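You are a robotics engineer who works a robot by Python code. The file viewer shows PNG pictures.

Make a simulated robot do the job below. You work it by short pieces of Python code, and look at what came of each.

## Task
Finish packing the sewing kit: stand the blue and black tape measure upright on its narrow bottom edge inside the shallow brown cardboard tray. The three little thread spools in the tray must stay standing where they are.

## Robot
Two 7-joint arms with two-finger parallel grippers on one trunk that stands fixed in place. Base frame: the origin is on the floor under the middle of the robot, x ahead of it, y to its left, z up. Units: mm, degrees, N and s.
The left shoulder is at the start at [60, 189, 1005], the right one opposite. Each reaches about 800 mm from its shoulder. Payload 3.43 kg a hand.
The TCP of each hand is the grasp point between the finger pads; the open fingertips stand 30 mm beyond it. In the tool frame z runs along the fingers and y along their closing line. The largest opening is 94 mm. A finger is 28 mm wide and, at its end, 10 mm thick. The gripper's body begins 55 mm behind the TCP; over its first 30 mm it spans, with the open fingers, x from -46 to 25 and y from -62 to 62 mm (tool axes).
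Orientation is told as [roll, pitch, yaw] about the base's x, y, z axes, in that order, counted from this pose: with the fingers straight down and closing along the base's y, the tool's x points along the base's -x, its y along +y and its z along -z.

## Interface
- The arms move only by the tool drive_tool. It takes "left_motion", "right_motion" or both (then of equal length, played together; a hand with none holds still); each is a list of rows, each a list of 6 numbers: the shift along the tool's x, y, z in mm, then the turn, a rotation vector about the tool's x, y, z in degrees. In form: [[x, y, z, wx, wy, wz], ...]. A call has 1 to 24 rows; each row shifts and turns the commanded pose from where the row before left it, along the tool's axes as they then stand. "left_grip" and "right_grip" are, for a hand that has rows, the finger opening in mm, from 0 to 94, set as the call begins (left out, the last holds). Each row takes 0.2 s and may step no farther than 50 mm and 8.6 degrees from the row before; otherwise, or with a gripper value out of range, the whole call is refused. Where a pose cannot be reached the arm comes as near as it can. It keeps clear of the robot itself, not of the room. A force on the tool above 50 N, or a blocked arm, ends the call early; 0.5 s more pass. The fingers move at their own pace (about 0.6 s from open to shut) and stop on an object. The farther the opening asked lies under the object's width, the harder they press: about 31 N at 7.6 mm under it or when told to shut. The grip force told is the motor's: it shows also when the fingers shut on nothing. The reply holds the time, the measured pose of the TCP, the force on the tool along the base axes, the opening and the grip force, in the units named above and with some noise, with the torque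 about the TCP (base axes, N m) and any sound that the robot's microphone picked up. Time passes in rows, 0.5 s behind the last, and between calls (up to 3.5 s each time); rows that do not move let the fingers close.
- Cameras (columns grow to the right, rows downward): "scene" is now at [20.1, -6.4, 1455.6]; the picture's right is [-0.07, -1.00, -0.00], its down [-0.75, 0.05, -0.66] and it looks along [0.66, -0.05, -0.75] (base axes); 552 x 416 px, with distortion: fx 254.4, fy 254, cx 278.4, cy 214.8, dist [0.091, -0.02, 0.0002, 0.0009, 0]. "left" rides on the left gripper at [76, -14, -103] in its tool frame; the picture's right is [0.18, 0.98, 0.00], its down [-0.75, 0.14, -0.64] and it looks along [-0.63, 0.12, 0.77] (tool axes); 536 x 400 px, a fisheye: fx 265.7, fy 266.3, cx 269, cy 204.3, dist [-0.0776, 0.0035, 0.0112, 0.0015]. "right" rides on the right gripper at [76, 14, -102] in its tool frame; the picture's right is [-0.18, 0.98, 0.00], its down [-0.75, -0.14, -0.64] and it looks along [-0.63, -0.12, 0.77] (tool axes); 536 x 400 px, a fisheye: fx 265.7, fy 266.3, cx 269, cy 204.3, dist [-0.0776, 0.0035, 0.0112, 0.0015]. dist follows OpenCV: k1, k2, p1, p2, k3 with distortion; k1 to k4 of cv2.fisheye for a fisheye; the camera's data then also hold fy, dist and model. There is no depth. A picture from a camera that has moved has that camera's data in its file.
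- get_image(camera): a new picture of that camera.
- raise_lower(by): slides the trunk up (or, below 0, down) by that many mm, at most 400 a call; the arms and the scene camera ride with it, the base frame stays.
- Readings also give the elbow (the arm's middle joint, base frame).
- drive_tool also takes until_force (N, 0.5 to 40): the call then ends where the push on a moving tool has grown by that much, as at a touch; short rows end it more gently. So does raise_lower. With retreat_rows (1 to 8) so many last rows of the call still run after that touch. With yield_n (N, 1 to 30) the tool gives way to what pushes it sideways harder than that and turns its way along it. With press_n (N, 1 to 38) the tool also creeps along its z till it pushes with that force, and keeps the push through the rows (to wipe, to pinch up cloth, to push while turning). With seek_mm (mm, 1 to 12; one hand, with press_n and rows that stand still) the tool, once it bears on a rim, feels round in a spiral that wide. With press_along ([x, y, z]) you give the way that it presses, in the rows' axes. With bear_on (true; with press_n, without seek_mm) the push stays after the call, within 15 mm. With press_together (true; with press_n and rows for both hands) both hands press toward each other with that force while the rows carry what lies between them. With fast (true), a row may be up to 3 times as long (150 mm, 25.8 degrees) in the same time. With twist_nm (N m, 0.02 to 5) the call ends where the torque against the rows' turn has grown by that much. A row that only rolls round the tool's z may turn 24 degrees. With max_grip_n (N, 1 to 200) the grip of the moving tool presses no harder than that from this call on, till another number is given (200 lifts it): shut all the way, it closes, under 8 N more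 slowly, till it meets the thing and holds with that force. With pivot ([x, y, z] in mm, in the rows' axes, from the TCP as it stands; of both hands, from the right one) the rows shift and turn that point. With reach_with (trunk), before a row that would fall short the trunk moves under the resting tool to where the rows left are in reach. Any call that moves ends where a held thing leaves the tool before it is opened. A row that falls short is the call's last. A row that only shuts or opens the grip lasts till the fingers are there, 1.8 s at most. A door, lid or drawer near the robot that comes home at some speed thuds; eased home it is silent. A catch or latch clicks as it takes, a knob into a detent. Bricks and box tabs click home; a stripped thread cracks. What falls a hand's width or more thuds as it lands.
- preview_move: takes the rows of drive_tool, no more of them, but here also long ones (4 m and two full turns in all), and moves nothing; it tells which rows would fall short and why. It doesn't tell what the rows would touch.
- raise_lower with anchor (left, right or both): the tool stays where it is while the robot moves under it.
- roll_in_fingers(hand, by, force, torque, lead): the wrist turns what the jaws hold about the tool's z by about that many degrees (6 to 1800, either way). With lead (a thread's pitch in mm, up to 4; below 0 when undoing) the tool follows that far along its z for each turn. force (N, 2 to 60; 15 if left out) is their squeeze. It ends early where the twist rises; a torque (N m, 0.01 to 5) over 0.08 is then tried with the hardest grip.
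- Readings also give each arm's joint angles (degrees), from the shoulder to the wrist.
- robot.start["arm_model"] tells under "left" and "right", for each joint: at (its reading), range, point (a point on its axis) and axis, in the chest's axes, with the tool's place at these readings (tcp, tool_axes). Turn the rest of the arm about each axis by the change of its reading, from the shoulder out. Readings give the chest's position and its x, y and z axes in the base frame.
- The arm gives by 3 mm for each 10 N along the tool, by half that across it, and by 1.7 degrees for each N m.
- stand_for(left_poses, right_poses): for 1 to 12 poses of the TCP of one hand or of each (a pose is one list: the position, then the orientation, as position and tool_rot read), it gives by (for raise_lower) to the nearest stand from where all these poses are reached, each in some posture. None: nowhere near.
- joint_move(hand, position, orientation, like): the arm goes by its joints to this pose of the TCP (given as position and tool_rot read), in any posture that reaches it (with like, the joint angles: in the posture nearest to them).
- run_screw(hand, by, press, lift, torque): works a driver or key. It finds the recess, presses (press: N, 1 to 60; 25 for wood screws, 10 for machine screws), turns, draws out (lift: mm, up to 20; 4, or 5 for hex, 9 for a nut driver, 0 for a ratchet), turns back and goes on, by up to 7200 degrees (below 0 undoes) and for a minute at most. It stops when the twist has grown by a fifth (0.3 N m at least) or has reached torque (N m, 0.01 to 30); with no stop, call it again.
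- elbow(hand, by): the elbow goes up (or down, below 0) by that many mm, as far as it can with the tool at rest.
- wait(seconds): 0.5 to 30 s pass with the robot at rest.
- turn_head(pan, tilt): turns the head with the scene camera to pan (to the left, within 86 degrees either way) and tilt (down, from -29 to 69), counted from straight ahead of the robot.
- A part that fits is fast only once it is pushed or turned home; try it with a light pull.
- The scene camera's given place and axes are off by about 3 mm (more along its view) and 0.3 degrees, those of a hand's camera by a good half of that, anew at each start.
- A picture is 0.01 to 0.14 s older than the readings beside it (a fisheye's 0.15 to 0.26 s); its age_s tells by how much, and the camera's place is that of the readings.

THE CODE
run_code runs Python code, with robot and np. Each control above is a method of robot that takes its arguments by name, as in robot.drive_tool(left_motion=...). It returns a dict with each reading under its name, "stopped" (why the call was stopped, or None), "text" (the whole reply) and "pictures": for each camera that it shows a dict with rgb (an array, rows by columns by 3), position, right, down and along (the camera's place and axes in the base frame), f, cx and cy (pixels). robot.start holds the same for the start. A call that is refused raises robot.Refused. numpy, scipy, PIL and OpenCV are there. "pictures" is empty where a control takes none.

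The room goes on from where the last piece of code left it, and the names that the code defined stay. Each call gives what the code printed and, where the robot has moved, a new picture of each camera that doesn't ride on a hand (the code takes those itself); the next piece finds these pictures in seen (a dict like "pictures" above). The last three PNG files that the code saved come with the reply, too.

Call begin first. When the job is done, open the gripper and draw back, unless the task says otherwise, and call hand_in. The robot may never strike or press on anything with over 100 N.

Request:
begin()

```text
The code runs in /workdir/runs/start0.
time: 0.0
left_position: [401.0, 105.8, 973.5]
left_tool_rot: [0.0, 0.1, -0.1]
left_ft_force: [-0.5, -0.2, -0.8]
left_torque: [0.02, -0.02, -0.04]
left_finger_gap: 93.8
left_grip_force: 0.0
left_joint angles: [-13.7, 13.7, -0.8, 112.0, 0.0, 55.0, 13.7]
left_elbow: [163.6, 163.2, 1305.4]
right_position: [426.8, -296.1, 951.1]
right_tool_rot: [0.1, 0.1, 0.0]
right_ft_force: [-0.5, -0.2, -0.7]
right_torque: [-0.02, 0.0, -0.04]
right_finger_gap: 94.0
right_grip_force: 0.0
right_joint angles: [16.2, 12.1, 16.6, 96.4, 0.0, 55.0, -16.2]
right_elbow: [193.6, -226.8, 1281.8]
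trunk travel left (down, up): [-577.0, 413.0]
chest position: [1.4, -0.6, 1004.5]
chest axes: [[1.0, 0.0, -0.0013], [0.0, 1.0, 0.0005], [0.0013, -0.0005, 1.0]]
head pan, tilt: [-4.1, 48.5]
at 0 s; pictures: scene
```

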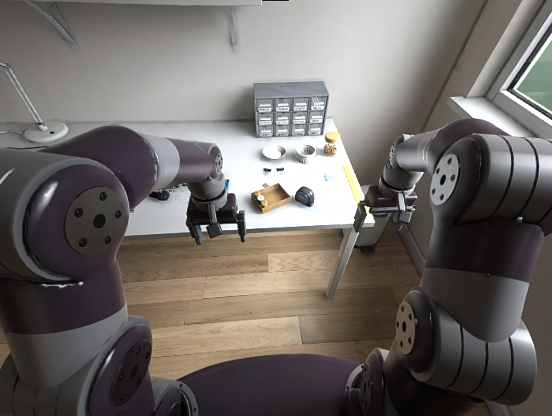

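```python
from PIL import Image
import cv2
print(robot.start.keys())
print(robot.start['arm_model'])
P={}
for c in ['scene','left','right']:
    r=robot.get_image(camera=c)
    p=r['pictures'][c]; P[c]=p
    print(c,{k:v for k,v in p.items() if k!='rgb'})
im=Image.fromarray(P['scene']['rgb']).crop((220,120,380,240)).resize((1120,840),Image.BICUBIC); im.save('a.png')
Image.fromarray(P['left']['rgb']).resize((1072,800),Image.BICUBIC).save('b.png')
Image.fromarray(P['right']['rgb']).resize((1072,800),Image.BICUBIC).save('c.png')
```

```text
dict_keys(['stopped', 'text', 'time', 'left_position', 'left_tool_rot', 'left_ft_force', 'left_torque', 'left_finger_gap', 'left_grip_force', 'left_joint angles', 'left_elbow', 'right_position', 'right_tool_rot', 'right_ft_force', 'right_torque', 'right_finger_gap', 'right_grip_force', 'right_joint angles', 'right_elbow', 'trunk travel left (down, up)', 'chest position', 'chest axes', 'head pan, tilt', 'pictures', 'arm_model'])
{'left': {'at': [-13.72, 13.71, -0.77, 112.04, -0.01, 54.99, 13.73], 'range': [[-129.0, 129.0], [-18.0, 155.0], [-26.0, 95.0], [2.0, 147.0], [-164.0, 164.0], [-115.0, 55.0], [-172.0, 172.0]], 'point': [[58.8, 189.3, -99.6], [58.7, 189.3, 0.4], [95.0, 180.5, 154.7], [162.2, 164.1, 301.7], [250.4, 142.5, 280.7], [397.0, 106.7, 175.4], [397.1, 106.7, 105.4]], 'axis': [[-0.0013, 0.0005, 1.0], [0.2372, 0.9715, -0.0002], [0.2372, 0.9715, -0.0002], [0.2372, 0.9715, -0.0002], [-0.7967, 0.1946, 0.5721], [0.2373, 0.9714, 0.0], [-0.0019, 0.0005, 1.0]], 'slides': [False, False, False, False, False, False, False], 'tcp': [397.3, 106.6, -29.6], 'tool_axes': [[-1.0, 0.0, -0.0019], [0.0, 1.0, -0.0005], [0.0019, -0.0005, -1.0]]}, 'right': {'at': [16.23, 12.06, 16.58, 96.35, 0.0, 54.98, -16.23], 'range': [[-129.0, 129.0], [-18.0,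 155.0], [-26.0, 95.0], [2.0, 147.0], [-164.0, 164.0], [-115.0, 55.0], [-172.0, 172.0]], 'point': [[58.8, -188.4, -99.4], [58.7, -188.3, 0.6], [90.3, -197.5, 155.9], [192.4, -227.3, 278.7], [279.6, -252.6, 257.6], [424.4, -294.8, 152.4], [424.6, -294.8, 82.4]], 'axis': [[0.0013, -0.0005, -1.0], [0.2795, 0.9602, -0.0001], [0.2795, 0.9602, -0.0001], [0.2795, 0.9602, -0.0001], [0.7873, -0.2292, -0.5724], [0.2795, 0.9602, -0.0001], [0.0016, -0.0006, -1.0]], 'slides': [False, False, False, False, False, False, False], 'tcp': [424.8, -294.9, -52.6], 'tool_axes': [[-1.0, 0.0, -0.0016], [0.0, 1.0, -0.0006], [0.0016, -0.0006, -1.0]]}}
scene {'position': array([  20.1,   -6.4, 1455.6]), 'right': array([-7.220e-02, -9.974e-01, -4.000e-04]), 'down': array([-0.7478,  0.0544, -0.6617]), 'along': array([ 0.6599, -0.0475, -0.7498]), 'f': 254.4, 'cx': 278.4, 'cy': 214.8, 'fy': 254.0, 'dist': array([ 0.091 , -0.02  ,  0.0002,  0.0009,  0.    ]), 'model': 'radial', 'age_s': 0.016}
left {'position': array([ 323.9,   90.9, 1076.3]), 'right': array([-0.1832,  0.9831,  0.0012]), 'down': array([0.7542, 0.1398, 0.6416]), 'along': array([ 0.6305,  0.1184, -0.767 ]), 'f': 265.7, 'cx': 269.0, 'cy': 204.3, 'fy': 266.3, 'dist': array([-0.0776,  0.0035,  0.0112,  0.0015]), 'model': 'fisheye', 'age_s': 0.186}
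right {'position': array([ 352.8, -281.2, 1053.6]), 'right': array([1.835e-01, 9.830e-01, 9.000e-04]), 'down': array([ 0.7535, -0.1412,  0.6421]), 'along': array([ 0.6313, -0.1172, -0.7667]), 'f': 265.7, 'cx': 269.0, 'cy': 204.3, 'fy': 266.3, 'dist': array([-0.0776,  0.0035,  0.0112,  0.0015]), 'model': 'fisheye', 'age_s': 0.22}
at 0 s; pictures: a.png, b.png, c.png
```

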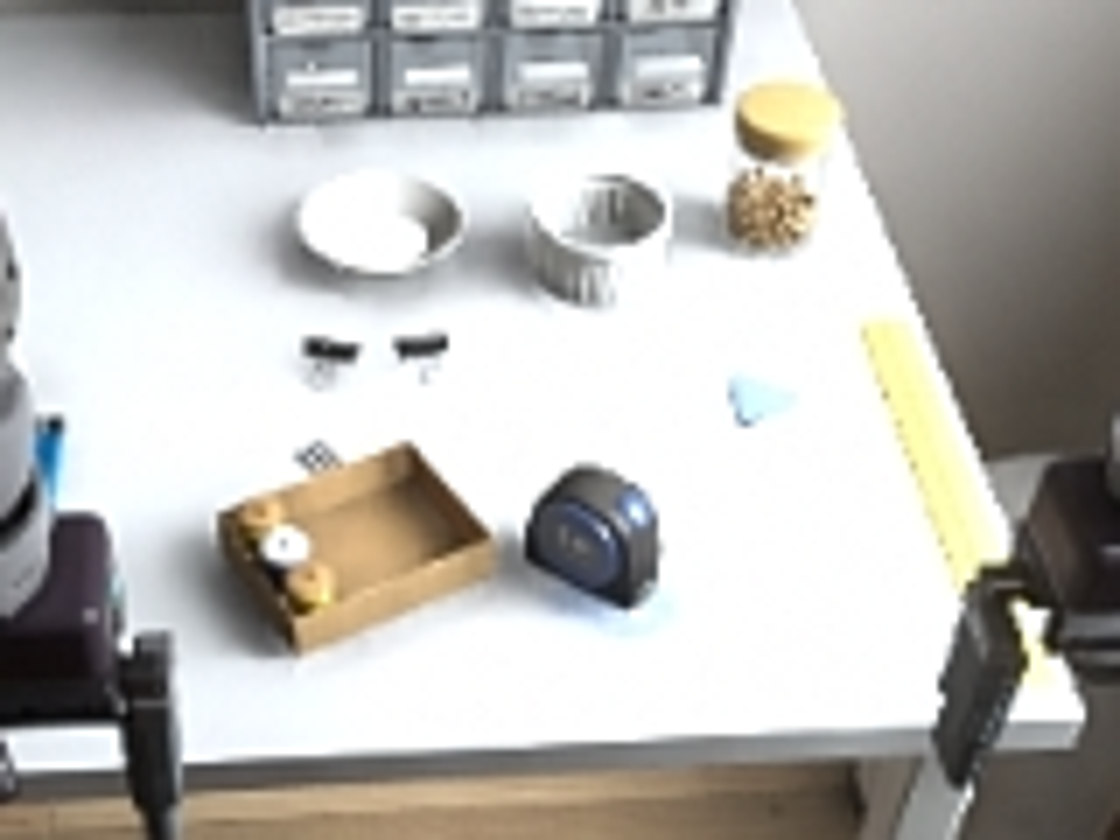

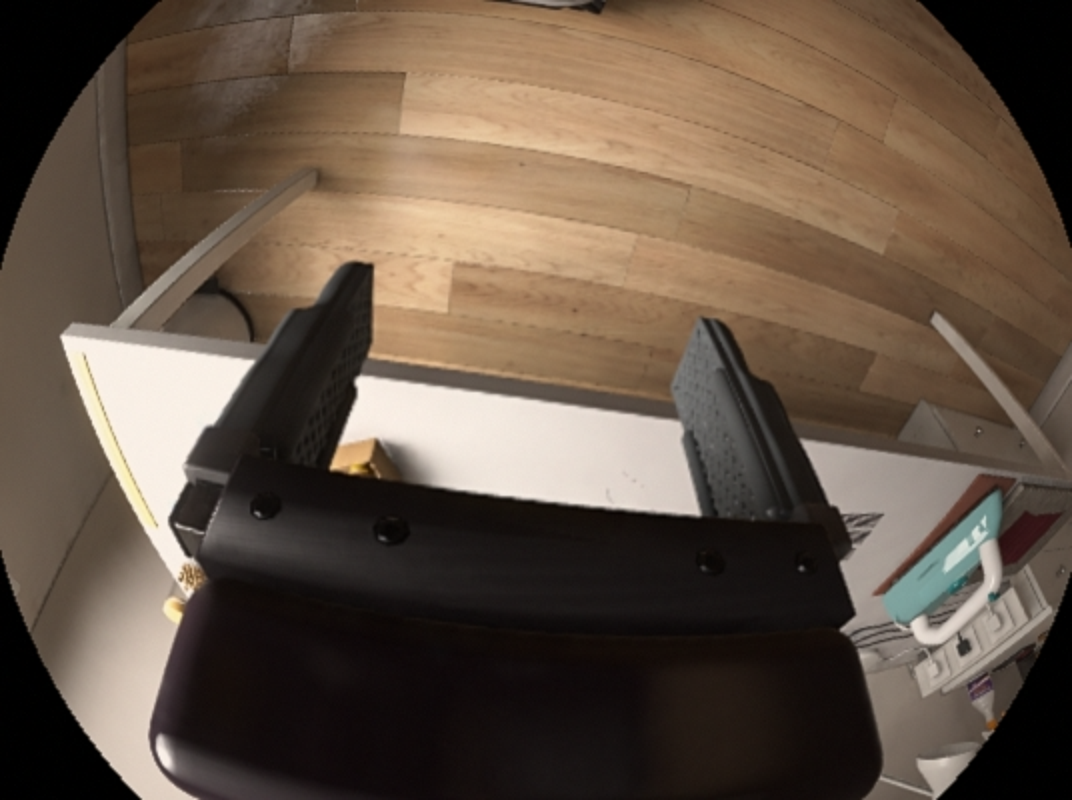

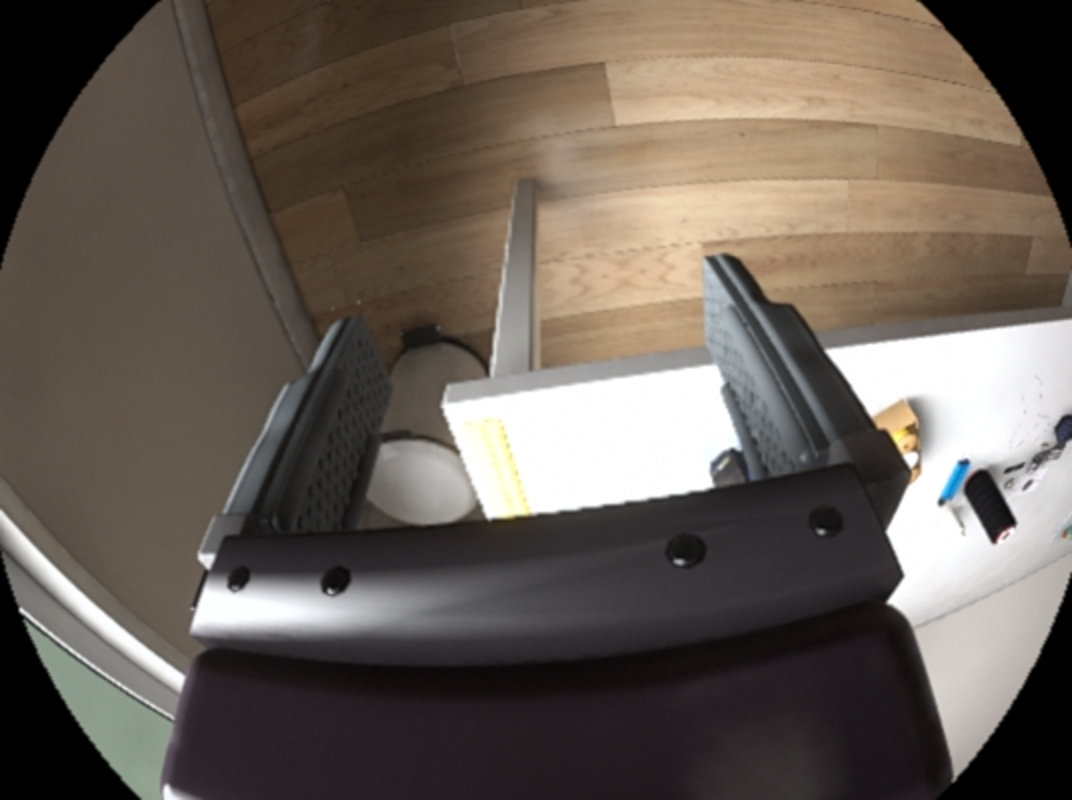

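```python
from scipy.spatial.transform import Rotation as Rot
R0=np.diag([-1.,1,-1])
def RM(rpy): return Rot.from_euler('xyz',rpy,degrees=True).as_matrix()@R0
def RPY(R): return Rot.from_matrix(R@R0.T).as_euler('xyz',degrees=True)
def KD(p):
    return np.array([[p['f'],0,p['cx']],[0,p['fy'],p['cy']],[0,0,1.]]),np.array(p['dist'],float)
def CA(p): 
    A=np.array([p['right'],p['down'],p['along']],float).T
    U,_,V=np.linalg.svd(A); return U@V
def ray(p,u,v):
    K,D=KD(p); pt=np.array([[[u,v]]],float)
    n=(cv2.fisheye.undistortPoints(pt,K,D) if p['model']=='fisheye' else cv2.undistortPoints(pt,K,D))[0,0]
    d=CA(p)@np.array([n[0],n[1],1]); return np.array(p['position'],float),d/np.linalg.norm(d)
def proj(p,X):
    K,D=KD(p); X=np.atleast_2d(np.array(X,float)); c=(X-p['position'])@CA(p)
    if p['model']=='fisheye': return cv2.fisheye.projectPoints(c[None],np.zeros(3),np.zeros(3),K,D)[0].reshape(-1,2)
    return cv2.projectPoints(c,np.zeros(3),np.zeros(3),K,D)[0].reshape(-1,2)
def onz(p,u,v,z):
    o,d=ray(p,u,v); return o+d*(z-o[2])/d[2]
def tri(obs):
    A=np.zeros((3,3));b=np.zeros(3);rs=[]
    for p,u,v in obs:
        o,d=ray(p,u,v);M=np.eye(3)-np.outer(d,d);A+=M;b+=M@o;rs.append((o,M))
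    X=np.linalg.solve(A,b); return X,[round(float(np.linalg.norm(M@(X-o))),1) for o,M in rs]
def sc(x,y): return (220+(x+.5)/7-.5,120+(y+.5)/7-.5)
print(tri([(P['scene'],*sc(1083,712)),(P['right'],444/2,403/2),(P['left'],63/2,338/2)]))
for z in (720,740,760):
    print(z,[onz(P['scene'],*sc(*q),z).round() for q in [(300,650),(495,570),(625,610),(530,565)]])
```

```text
(array([ 599.53911566, -401.26155901,  732.92360959]), [1.5, 2.0, 1.9])
720 [array([684.,   8., 720.]), array([ 739., -106.,  720.]), array([ 701., -176.,  720.]), array([ 741., -127.,  720.])]
740 [array([666.,   8., 740.]), array([ 719., -104.,  740.]), array([ 683., -172.,  740.]), array([ 721., -124.,  740.])]
760 [array([648.,   7., 760.]), array([ 699., -101.,  760.]), array([ 664., -167.,  760.]), array([ 702., -120.,  760.])]
at 0 s; pictures: none, as the robot has not moved
```

```python
S={'last':robot.start}
def upd(r):
    S['last']=r; return r
def pose(h):
    r=S['last']; return np.array(r[h+'_position'],float),RM(r[h+'_tool_rot'])
def rows_to(p0,Ra,p1,Rb,step=30,astep=6):
    rv=Rot.from_matrix(Ra.T@Rb).as_rotvec()
    n=int(max(1,np.ceil(np.linalg.norm(p1-p0)/step),np.ceil(np.degrees(np.linalg.norm(rv))/astep)))
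    rows=[];Rc=Ra
    for i in range(n):
        rows.append(list(Rc.T@((p1-p0)/n))+list(np.degrees(rv)/n))
        Rc=Rc@Rot.from_rotvec(rv/n).as_matrix()
    return [[float(x) for x in r] for r in rows]
def show(r,h):
    print({k:r[k] for k in r if k.startswith(h) or k in('stopped','time','chest position')})
def go(h,p,rpy=None,step=30,astep=6,preview=False,**kw):
    p0,Ra=pose(h); Rb=Ra if rpy is None else RM(rpy)
    rows=rows_to(p0,Ra,np.array(p,float),Rb,step,astep)
    if preview:
        r=robot.preview_move(**{h+'_motion':rows}); print(r['text']); return r
    for i in range(0,len(rows),24):
        r=upd(robot.drive_tool(**{h+'_motion':rows[i:i+24]},**kw))
        if r['stopped']: break
    print(r['text']); return r
def snap(c,fn=None,crop=None,s=2):
    r=robot.get_image(camera=c); p=r['pictures'][c]
    if fn: save(p,fn,crop,s)
    return p
def save(p,fn,crop=None,s=2):
    im=Image.fromarray(p['rgb'])
    if crop: im=im.crop(crop)
    im.resize((im.width*s,im.height*s),Image.BICUBIC).save(fn)
go('right',[680,-140,920],[0,0,0],preview=True)
print(robot.stand_for(right_poses=[[680,-140,920,0,0,0],[705,-150,770,0,0,-30],[720,-50,770,0,0,-60]])['text'])
```

```text
right hand would fall short: row 2, 3, 4, 5, 6, 7, 8, 9, 10 (row 2: joint 6 at its end (1 is at the shoulder); short by 14.0 mm and 0.0 degrees; no clear posture reaches the last pose from here; it does with the tool turned by [0.0, -30.0, 0.0] degrees about the base axes; with reach_with the robot looks for a place from which the rows are in reach)
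by: None
at 0 s; pictures: scene
```

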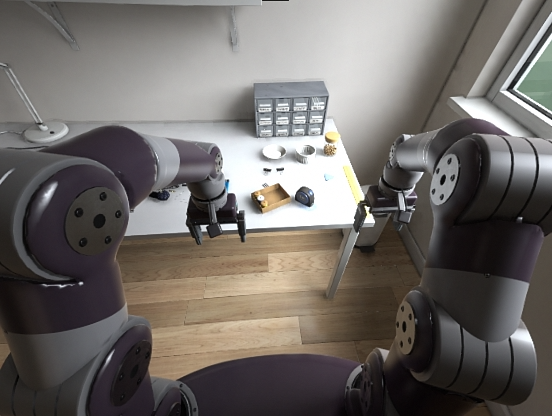

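```python
from scipy.optimize import least_squares
AM=robot.start['arm_model']
def fk(h,q,chest=(1.4,-0.6,1004.5),pts=False):
    m=AM[h];R=np.eye(3);t=np.zeros(3);J=[]
    for i in range(7):
        a=np.array(m['axis'][i]);a/=np.linalg.norm(a);p=np.array(m['point'][i])
        J.append(R@p+t+chest)
        Ri=Rot.from_rotvec(a*np.radians(q[i]-m['at'][i])).as_matrix()
        t=t+R@(p-Ri@p);R=R@Ri
    P_=R@np.array(m['tcp'])+t+chest; Rt=R@np.array(m['tool_axes']).T
    return (P_,Rt,J) if pts else (P_,Rt)
def ik(h,p,R,cz=1004.5,q0=None,n=1):
    m=AM[h];lo,hi=np.array(m['range']).T;best=None
    for k in range(n):
        s=np.array(q0 if q0 is not None else m['at']) if k==0 else lo+(hi-lo)*np.random.rand(7)
        s=np.clip(s,lo+.01,hi-.01)
        def f(q):
            P_,Rt=fk(h,q,(1.4,-0.6,cz)); return np.r_[P_-p,3*np.degrees(Rot.from_matrix(Rt@R.T).as_rotvec())]
        r=least_squares(f,s,bounds=(lo,hi),max_nfev=60)
        if best is None or r.cost<best.cost-1e-3: best=r
    return best.x.round(0),round(float(np.sqrt(2*best.cost)),1)
for cz in (900,1000,1080):
  for tilt in (25,35,45):
    print(cz,tilt,ik('right',np.array([708,-150,775]),RM([0,-tilt,51]),cz),ik('right',np.array([728,-70,778]),RM([0,-tilt,25]),cz))
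```

```text
900 25 (array([   3.,   84.,  -12.,   20., -159.,  -74.,  123.]), 2.2) (array([ -8.,  77., -12.,  34.,   9.,  55., -20.]), 6.3)
900 35 (array([   5.,   64.,   14.,   24., -147.,  -61.,  111.]), 0.0) (array([ -7.,  66.,  -4.,  49.,  17.,  36., -29.]), 0.0)
900 45 (array([  8.,  59.,  17.,  36.,  49.,  53., -84.]), 0.0) (array([ -6.,  47.,  32.,  35.,  32.,  26., -43.]), 0.0)
1000 25 (array([  3.,  86., -12.,  37.,  24.,  55., -65.]), 5.3) (array([ -8.,  94., -12.,  20.,   9.,  55., -20.]), 1.6)
1000 35 (array([  5.,  90., -22.,  49.,  39.,  50., -78.]), 0.0) (array([ -7.,  72.,   5.,  42.,  22.,  28., -34.]), 0.0)
1000 45 (array([  8.,  77.,  -0.,  47.,  57.,  46., -97.]), 0.0) (array([  -6.,   76.,  -11.,   66., -113.,  -14.,  100.]), 0.0)
1080 25 (array([   3.,  102.,  -12.,   20., -156.,  -56.,  116.]), 8.4) (array([ -8., 102., -12.,  20.,  10.,  45., -22.]), 9.1)
1080 35 (array([   5.,   98.,   -8.,   24., -142.,  -51.,  103.]), 0.0) (array([ -7.,  89.,  -5.,  39.,  25.,  25., -37.]), 0.0)
1080 45 (array([  8.,  91.,   1.,  32.,  57.,  46., -96.]), 0.0) (array([  -6.,   83.,    0.,   50., -103.,  -14.,   90.]), 0.0)
at 0 s; pictures: none, as the robot has not moved
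```

```python
for p,rpy in [([620,-150,900],[0,-30,0]),([660,-150,880],[0,-30,0]),([640,-130,860],[0,-25,0]),([680,-130,900],[0,-40,0])]:
    print(p,rpy,ik('right',np.array(p),RM(rpy)))
    go('right',p,rpy,preview=True)
```

```text
[620, -150, 900] [0, -30, 0] (array([-5., 35., 11., 84., -7., 21., 11.]), 0.0)
every row is in reach
[660, -150, 880] [0, -30, 0] (array([-4., 48.,  2., 77., -5., 24.,  9.]), 0.0)
every row is in reach
[640, -130, 860] [0, -25, 0] (array([-7., 53., -7., 83., -6., 27., 12.]), 0.0)
every row is in reach
[680, -130, 900] [0, -40, 0] (array([ -7.,  29.,  43.,  47., -12.,  21.,  17.]), 0.0)
every row is in reach
at 0 s; pictures: scene
```

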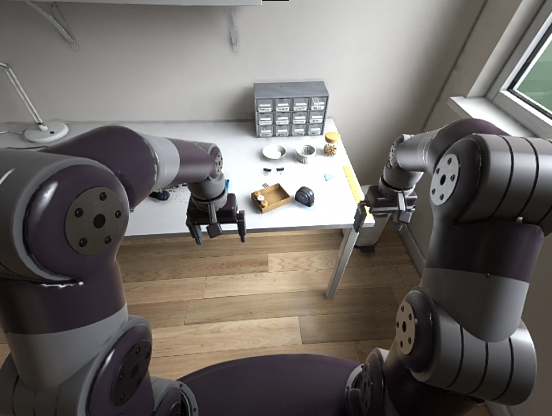

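```python
go('right',[660,-130,890],[0,-30,0])
robot.wait(seconds=0.5)
V1=snap('right','a.png')
print({k:v for k,v in V1.items() if k!='rgb'})
```

```text
time: 3.0
left_position: [401.2, 105.9, 973.7]
left_tool_rot: [0.0, 0.2, -0.1]
left_ft_force: [-0.7, 0.0, -0.1]
left_torque: [0.02, 0.03, 0.02]
left_finger_gap: 93.8
left_grip_force: 0.1
left_joint angles: [-13.8, 13.6, -0.8, 112.1, 0.0, 55.1, 13.8]
left_elbow: [160.8, 162.7, 1308.3]
right_position: [660.0, -130.3, 890.8]
right_tool_rot: [-0.2, -30.3, 0.1]
right_ft_force: [-0.9, 0.2, -0.2]
right_torque: [0.01, -0.01, 0.01]
right_finger_gap: 94.0
right_grip_force: 0.1
right_joint angles: [-6.9, 40.2, 15.5, 67.2, -8.1, 27.3, 13.1]
right_elbow: [311.6, -157.9, 1186.2]
right joints allow a turn about the tool's z of: [160.0, -180.0]
trunk travel left (down, up): [-577.0, 413.0]
chest position: [2.2, 0.0, 1005.9]
chest axes: [[1.0, 0.0, -0.002], [0.0, 1.0, 0.0], [0.002, 0.0, 1.0]]
head pan, tilt: [-4.1, 48.5]
{'position': array([ 542.5, -115.9,  942.3]), 'right': array([0.1598, 0.9832, 0.0883]), 'down': array([ 0.3286, -0.1374,  0.9344]), 'along': array([ 0.9308, -0.1203, -0.3451]), 'f': 265.7, 'cx': 269.0, 'cy': 204.3, 'fy': 266.3, 'dist': array([-0.0776,  0.0035,  0.0112,  0.0015]), 'model': 'fisheye', 'age_s': 0.237}
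at 3 s; pictures: scene, a.png
```

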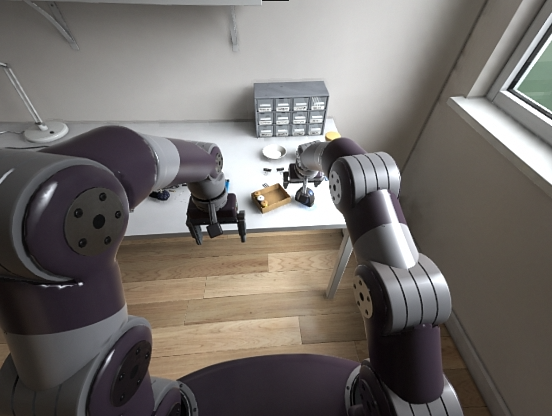

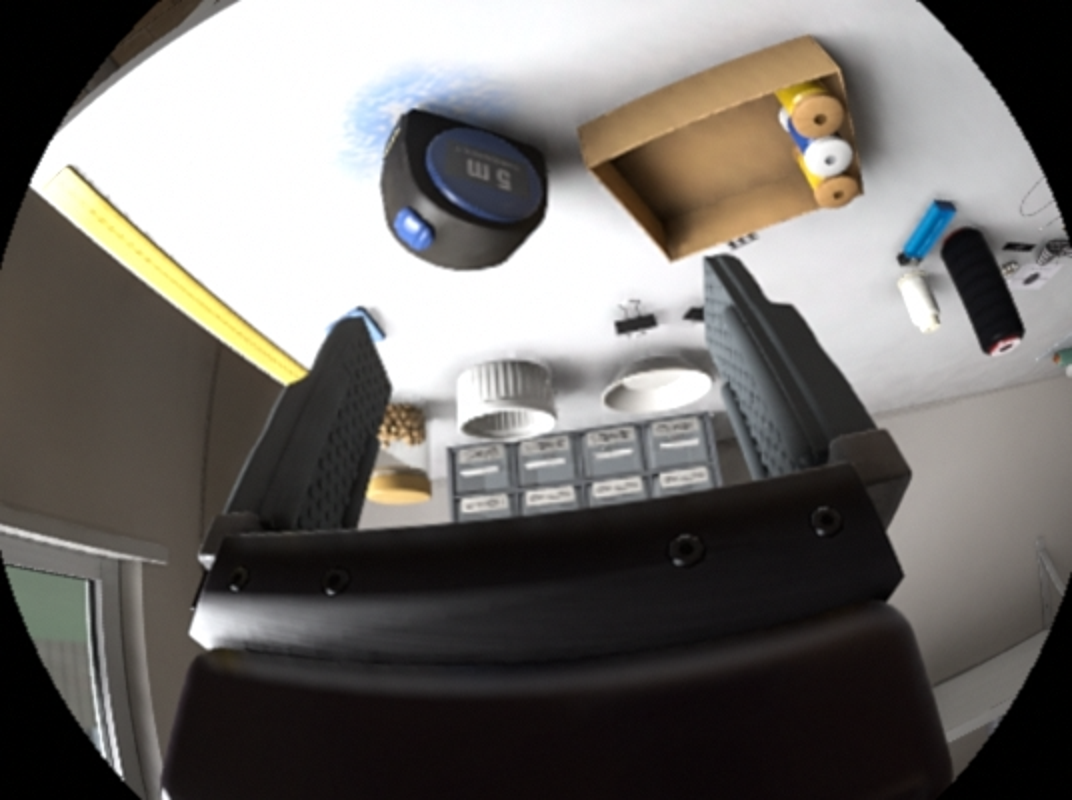

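```python
def virt(p,target,f=900,W=900,H=700,up=(0,0,1),fn=None):
    o=np.array(p['position'],float);a=np.array(target,float)-o;a/=np.linalg.norm(a)
    r=np.cross(a,up);r/=np.linalg.norm(r);d=np.cross(a,r)
    u,v=np.meshgrid(np.arange(W)-W/2,np.arange(H)-H/2)
    X=o+100*(a+u.reshape(-1,1)/f*r+v.reshape(-1,1)/f*d)
    m=proj(p,X).reshape(H,W,2).astype(np.float32)
    img=cv2.remap(p['rgb'],m[...,0],m[...,1],cv2.INTER_CUBIC)
    q=dict(rgb=img,position=o,right=r,down=d,along=a,f=f,fy=f,cx=W/2,cy=H/2,dist=np.zeros(5),model='radial')
    if fn: Image.fromarray(img).save(fn)
    return q
W1=virt(V1,[715,-85,750],f=950,W=1100,fn='a.png')
go('right',[700,-130,880],[0,-30,50],preview=True)
go('right',[715,-70,880],[0,-30,25],preview=True)
```

```text
every row is in reach
every row is in reach
at 3 s; pictures: scene, a.png
```

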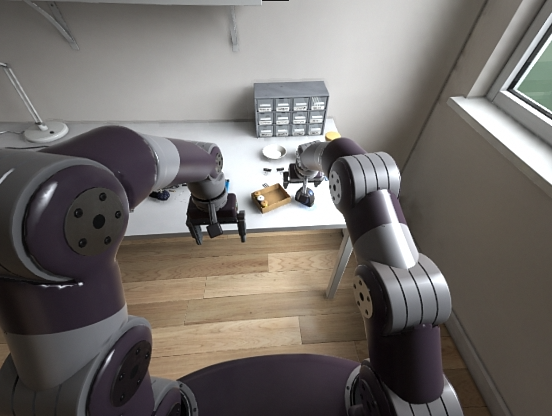

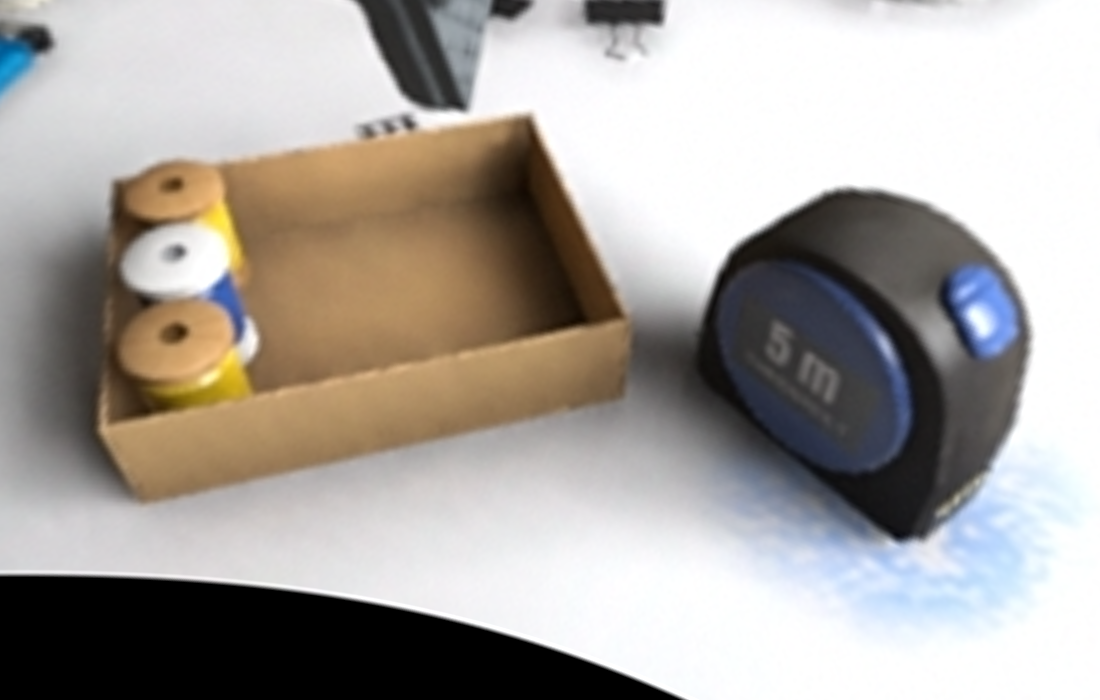

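```python
go('right',[715,-70,880],[0,-30,25]); robot.wait(seconds=0.5)
V2=snap('right'); W2=virt(V2,[720,-85,750],f=850,W=1100,fn='a.png')
go('right',[700,-135,880],[0,-30,50]); robot.wait(seconds=0.5)
V3=snap('right'); W3=virt(V3,[720,-100,750],f=900,W=1100,fn='b.png')
```

```text
time: 5.0
left_position: [400.8, 105.9, 973.9]
left_tool_rot: [0.0, 0.2, -0.1]
left_ft_force: [-0.1, -0.3, 0.2]
left_torque: [0.02, 0.01, -0.01]
left_finger_gap: 93.8
left_grip_force: 0.0
left_joint angles: [-13.8, 13.5, -0.8, 112.1, 0.0, 55.1, 13.9]
left_elbow: [160.8, 162.7, 1308.3]
right_position: [713.5, -68.5, 878.9]
right_tool_rot: [0.0, -29.7, 25.2]
right_ft_force: [-0.2, 0.0, 0.0]
right_torque: [0.0, -0.01, 0.03]
right_finger_gap: 94.0
right_grip_force: 0.1
right_joint angles: [-7.9, 61.2, 4.6, 43.4, 12.4, 42.8, -24.2]
right_elbow: [355.0, -148.7, 1115.7]
right joints allow a turn about the tool's z of: [190.0, -150.0]
trunk travel left (down, up): [-577.0, 413.0]
chest position: [2.2, 0.0, 1005.9]
chest axes: [[1.0, 0.0, -0.002], [0.0, 1.0, 0.0], [0.002, 0.0, 1.0]]
head pan, tilt: [-4.1, 48.5]
time: 8.9
left_position: [401.1, 104.0, 974.9]
left_tool_rot: [0.0, 0.1, -0.1]
left_ft_force: [0.2, 0.3, 1.6]
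left_torque: [-0.01, 0.03, 0.02]
left_finger_gap: 93.8
left_grip_force: 0.1
left_joint angles: [-13.8, 13.3, 0.4, 111.9, 0.0, 54.3, 13.9]
left_elbow: [164.4, 163.0, 1313.5]
right_position: [700.3, -131.8, 879.9]
right_tool_rot: [-0.1, -30.2, 48.6]
right_ft_force: [0.2, -0.4, 1.4]
right_torque: [-0.06, 0.07, 0.0]
right_finger_gap: 94.0
right_grip_force: 0.1
right_joint angles: [2.0, 64.5, 1.3, 42.6, 28.4, 54.7, -63.8]
right_elbow: [362.4, -201.0, 1112.4]
right hand out of reach, approached as far as the arm can: row 5 (row 5: joint 6 at its end (1 is at the shoulder); short by 4.0 mm and 1.0 degrees)
right joints allow a turn about the tool's z of: [230.0, -100.0]
trunk travel left (down, up): [-577.0, 413.0]
chest position: [2.7, 0.6, 1009.6]
chest axes: [[1.0, 0.0, -0.0024], [0.0, 1.0, 0.0002], [0.0024, -0.0002, 1.0]]
head pan, tilt: [-4.1, 48.5]
at 9 s; pictures: scene, a.png, b.png
```

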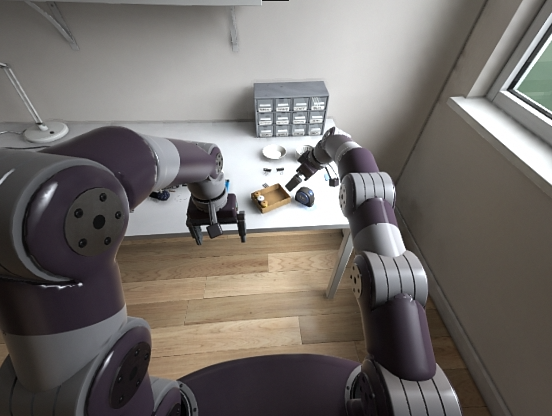

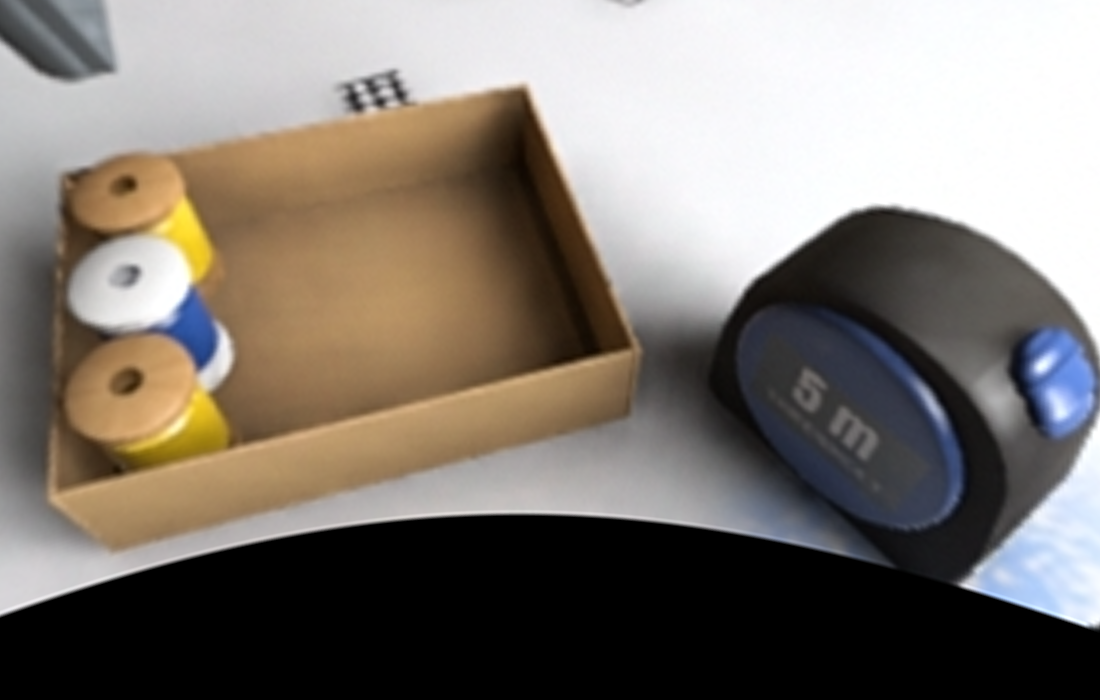

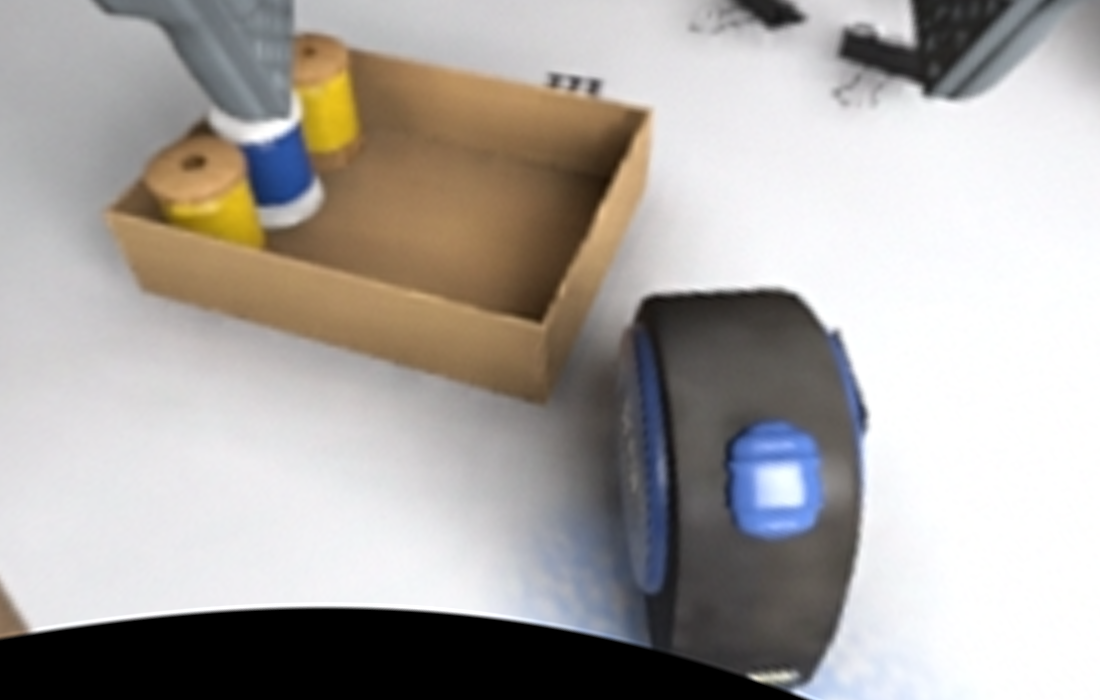

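```python
np.set_printoptions(precision=1,suppress=True)
T={}
T['NL']=tri([(W1,101,430),(W2,52,495),(W3,106,213)])
T['NR']=tri([(W1,629,319),(W2,638,349),(W3,544,324)])
T['FR']=tri([(W1,532,114),(W2,526,86),(W3,652,109)])
T['FL']=tri([(W1,114,181),(W2,62,175)])
T['NLb']=tri([(W1,142,501),(W2,113,550),(W3,141,290)])
T['NRb']=tri([(W1,624,397),(W2,630,414),(W3,546,403)])
T['s1']=tri([(W1,176,332),(W2,126,380),(W3,195,162)])
T['s2']=tri([(W1,175,253),(W2,126,275)])
T['s3']=tri([(W1,173,185),(W2,124,185),(W3,311,51)])
T['btn']=tri([(W1,982,315),(W2,1060,388),(W3,778,485)])
T['5']=tri([(W1,780,343),(W2,810,392)])
T['m']=tri([(W1,820,378),(W2,856,432)])
T['hook']=tri([(W1,962,495),(W3,773,676)])
for k,v in T.items(): print(k,v)
for k,q in dict(a=(900,540),b=(702,378),c=(920,538)).items(): print(k,onz(W1,*q,733))
print(onz(W2,710,385,733),onz(W3,655,650,733))
```

```text
NL (array([656.5,   9.4, 767.3]), [0.6, 0.8, 0.5])
NR (array([ 711.1, -106.3,  770.5]), [0.5, 0.9, 1.2])
FR (array([797.1, -64.8, 769.2]), [0.3, 0.9, 1.0])
FL (array([740.5,  48.9, 769.7]), [0.5, 0.5])
NLb (array([655.6,   8.4, 738.9]), [0.8, 0.9, 0.4])
NRb (array([ 711.3, -106.8,  739.8]), [0.6, 0.7, 1.1])
s1 (array([681.1,   0.1, 776.3]), [0.3, 0.8, 0.7])
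s2 (array([706. ,  11.3, 777.9]), [0.4, 0.4])
s3 (array([737.7,  28.3, 773.5]), [0.1, 1.2, 1.2])
btn (array([ 693.7, -179.9,  802.4]), [0.5, 1.0, 1.2])
5 (array([ 697.2, -141.8,  782.7]), [0.1, 0.1])
m (array([ 691.6, -151.7,  778.9]), [0.3, 0.3])
hook (array([ 693.7, -193.3,  742.1]), [1.7, 1.7])
a [ 682.  -180.6  733. ]
b [ 727.2 -127.6  733. ]
c [ 683.5 -185.6  733. ]
[ 727.1 -127.8  733. ] [ 685.2 -169.6  733. ]
at 9 s; pictures: none, as the robot has not moved
```

```python
go('right',[685,-185,870],[0,-38,55],preview=True)
go('right',[685,-185,870],[0,-38,55]); robot.wait(seconds=0.5)
V4=snap('right'); W4=virt(V4,[710,-160,770],f=1300,W=900,H=800,fn='a.png')
go('right',[705,-215,870],[0,-42,75],preview=True)
```

```text
every row is in reach
time: 10.3
left_position: [399.8, 105.6, 974.4]
left_tool_rot: [0.0, 0.2, -0.1]
left_ft_force: [0.7, -0.1, -0.1]
left_torque: [0.0, 0.01, -0.02]
left_finger_gap: 93.8
left_grip_force: 0.1
left_joint angles: [-13.8, 13.0, 0.3, 111.6, 0.0, 55.0, 13.8]
left_elbow: [163.1, 159.9, 1307.4]
right_position: [684.0, -184.0, 870.1]
right_tool_rot: [-0.1, -37.9, 55.1]
right_ft_force: [0.3, 0.8, -0.2]
right_torque: [0.0, 0.01, 0.02]
right_finger_gap: 94.0
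right_grip_force: 0.0
right_joint angles: [10.2, 60.6, 6.1, 47.9, 42.5, 55.7, -87.1]
right_elbow: [349.8, -240.7, 1114.0]
right joints allow a turn about the tool's z of: [260.0, -80.0]
trunk travel left (down, up): [-578.0, 412.0]
chest position: [1.6, 0.6, 1004.9]
chest axes: [[1.0, 0.0001, -0.0023], [-0.0001, 1.0, 0.0002], [0.0023, -0.0002, 1.0]]
head pan, tilt: [-4.1, 48.5]
right hand would fall short: row 1, 2, 3, 4 (row 1: joint 6 at its end (1 is at the shoulder); short by 9.0 mm and 5.0 degrees; no clear posture reaches the last pose from here; it does with the tool turned by [-6.0, -21.0, -20.0] degrees about the base axes; with reach_with the robot looks for a place from which the rows are in reach)
at 11 s; pictures: scene, a.png
```

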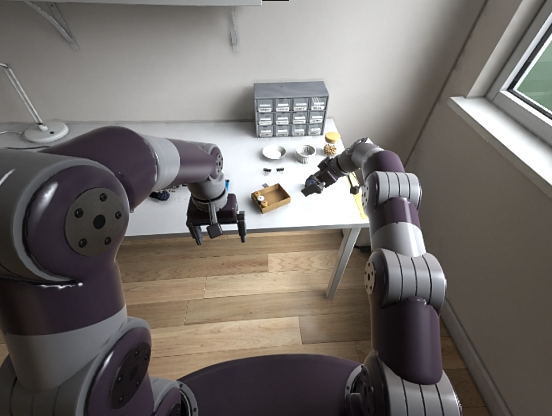

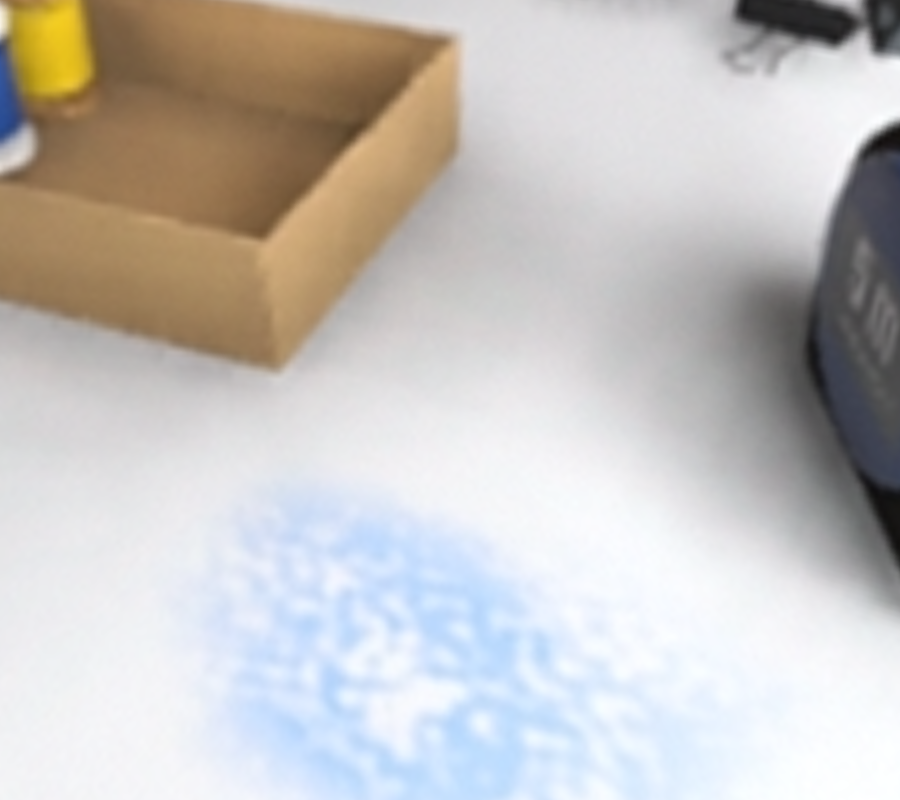

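```python
V5=snap('right'); Image.fromarray(V5['rgb'][::-1,::-1]).resize((1072,800),Image.BICUBIC).save('a.png')
Sx=snap('scene','b.png',(220,120,380,240),7)
W5=virt(V5,[740,-185,770],f=800,W=1100,H=800,fn='c.png')
print(V4['position'],V5['position'],V4['age_s'])
```

```text
[ 603.7 -277.1  904.3] [ 603.7 -277.1  904.3] 0.228
at 11 s; pictures: a.png, b.png, c.png
```

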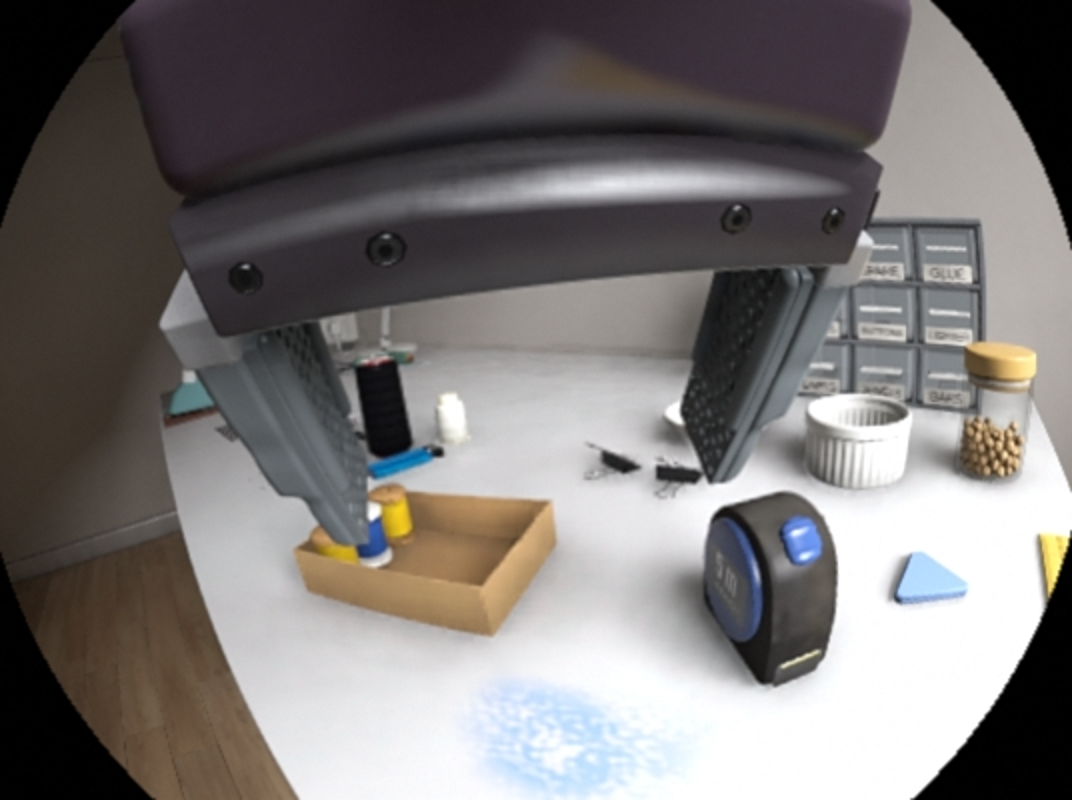

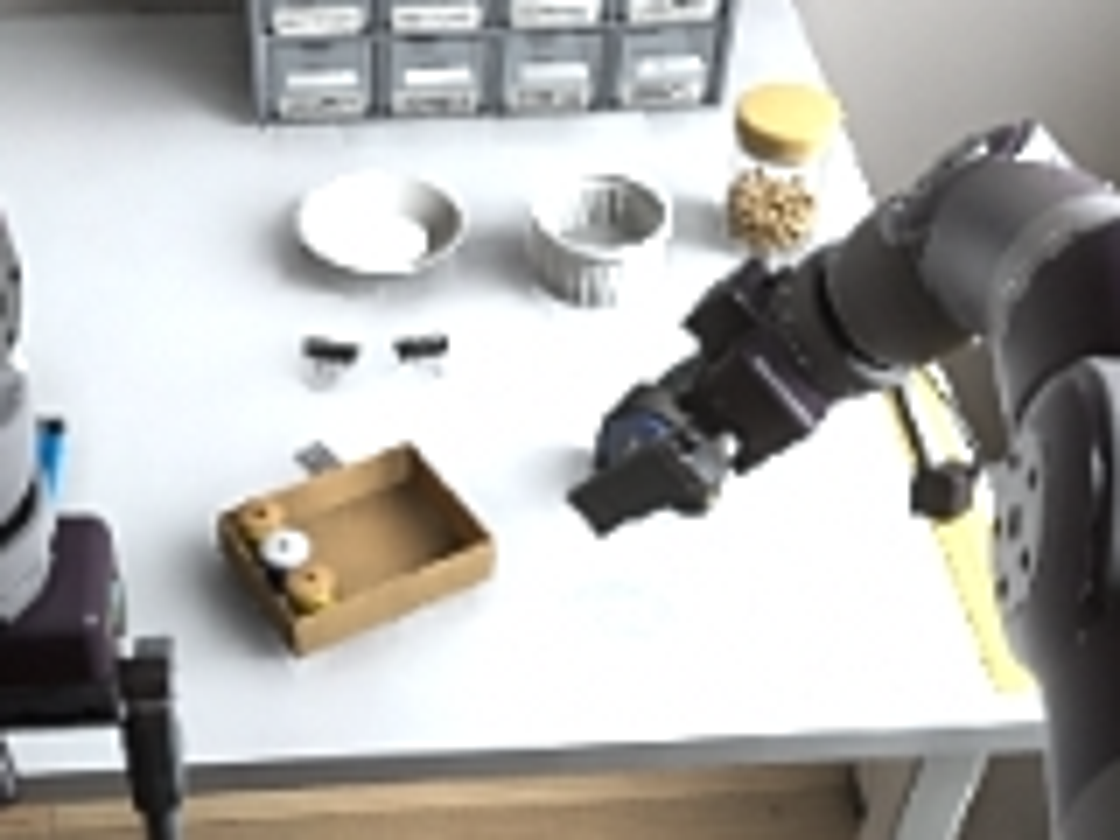

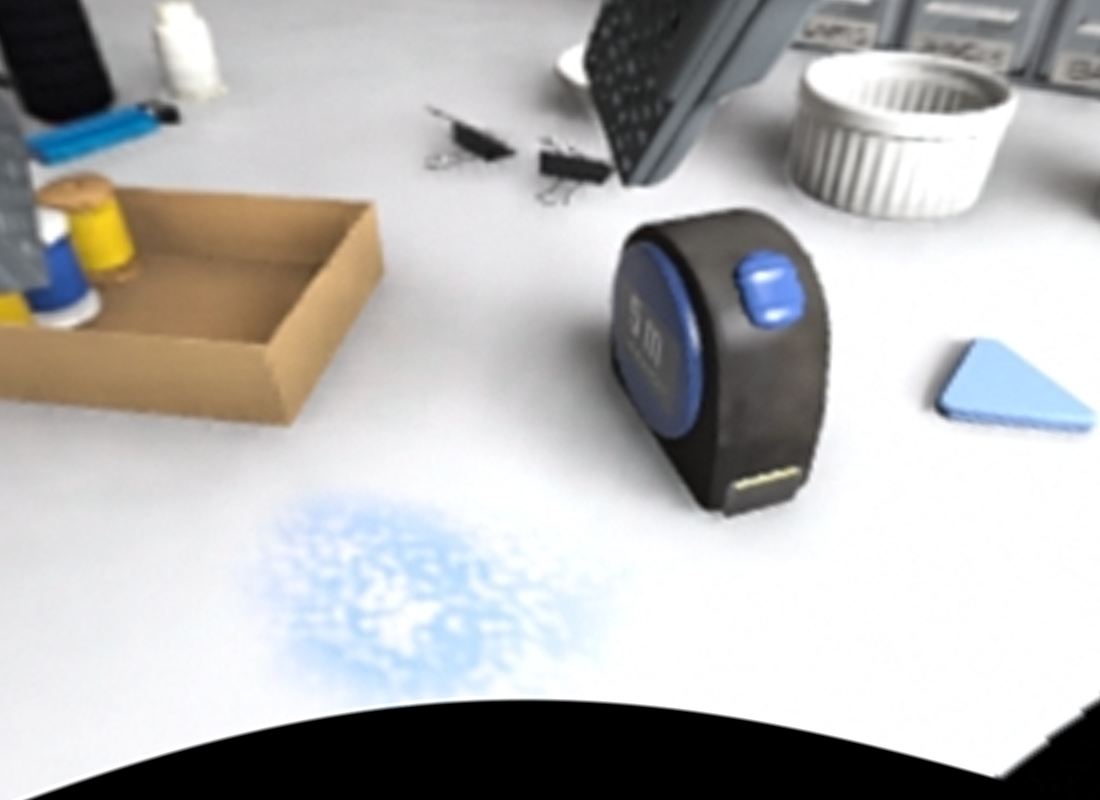

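```python
for k,q in dict(front_left=(712,510),back_left=(614,372),front_right=(805,490),hookL=(725,516),hookR=(795,498)).items(): print(k,onz(W5,*q,737))
print('btn',onz(W5,772,290,802))
print('NRb',tri([(W1,624,397),(W2,630,414),(W3,546,403),(W5,288,424)]))
print('NR',tri([(W1,629,319),(W2,638,349),(W3,544,324),(W5,268,345)]))
r=upd(robot.wait(seconds=3)); print(r['text'])
V6=snap('right'); W6=virt(V6,[740,-185,770],f=800,W=1100,H=800,fn='c.png')
```

```text
front_left [ 758.4 -227.9  737. ]
back_left [ 798.5 -172.1  737. ]
front_right [ 780.7 -246.9  737. ]
hookL [ 758.3 -231.9  737. ]
hookR [ 776.  -245.7  737. ]
btn [ 772.8 -228.   802. ]
NRb (array([ 710.8, -107. ,  741.9]), [1.6, 1.1, 0.7, 2.2])
NR (array([ 711.4, -106.4,  771.2]), [1.2, 1.5, 0.5, 2.1])
time: 14.0
left_position: [399.8, 105.3, 974.3]
left_tool_rot: [0.1, 0.2, -0.1]
left_ft_force: [0.2, 0.1, 0.6]
left_mean force: [0.03, -0.22, 0.06]
left_torque: [-0.03, 0.02, 0.04]
left_finger_gap: 93.8
left_grip_force: 0.2
left_joint angles: [-13.8, 13.1, 0.4, 111.6, 0.0, 54.9, 13.8]
left_elbow: [163.1, 159.9, 1307.4]
right_position: [684.0, -185.5, 868.7]
right_tool_rot: [0.1, -37.8, 55.0]
right_ft_force: [0.5, 0.5, 0.2]
right_mean force: [-0.03, -0.08, 0.02]
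right_torque: [-0.02, -0.01, 0.0]
right_finger_gap: 94.0
right_grip_force: 0.0
right_joint angles: [10.2, 60.9, 6.1, 47.6, 42.4, 55.7, -86.9]
right_elbow: [354.0, -240.7, 1115.3]
trunk travel left (down, up): [-578.0, 412.0]
chest position: [1.4, 0.3, 1005.1]
chest axes: [[1.0, 0.0, -0.0021], [0.0, 1.0, 0.0005], [0.0021, -0.0005, 1.0]]
head pan, tilt: [-4.1, 48.5]
at 14 s; pictures: scene, c.png
```

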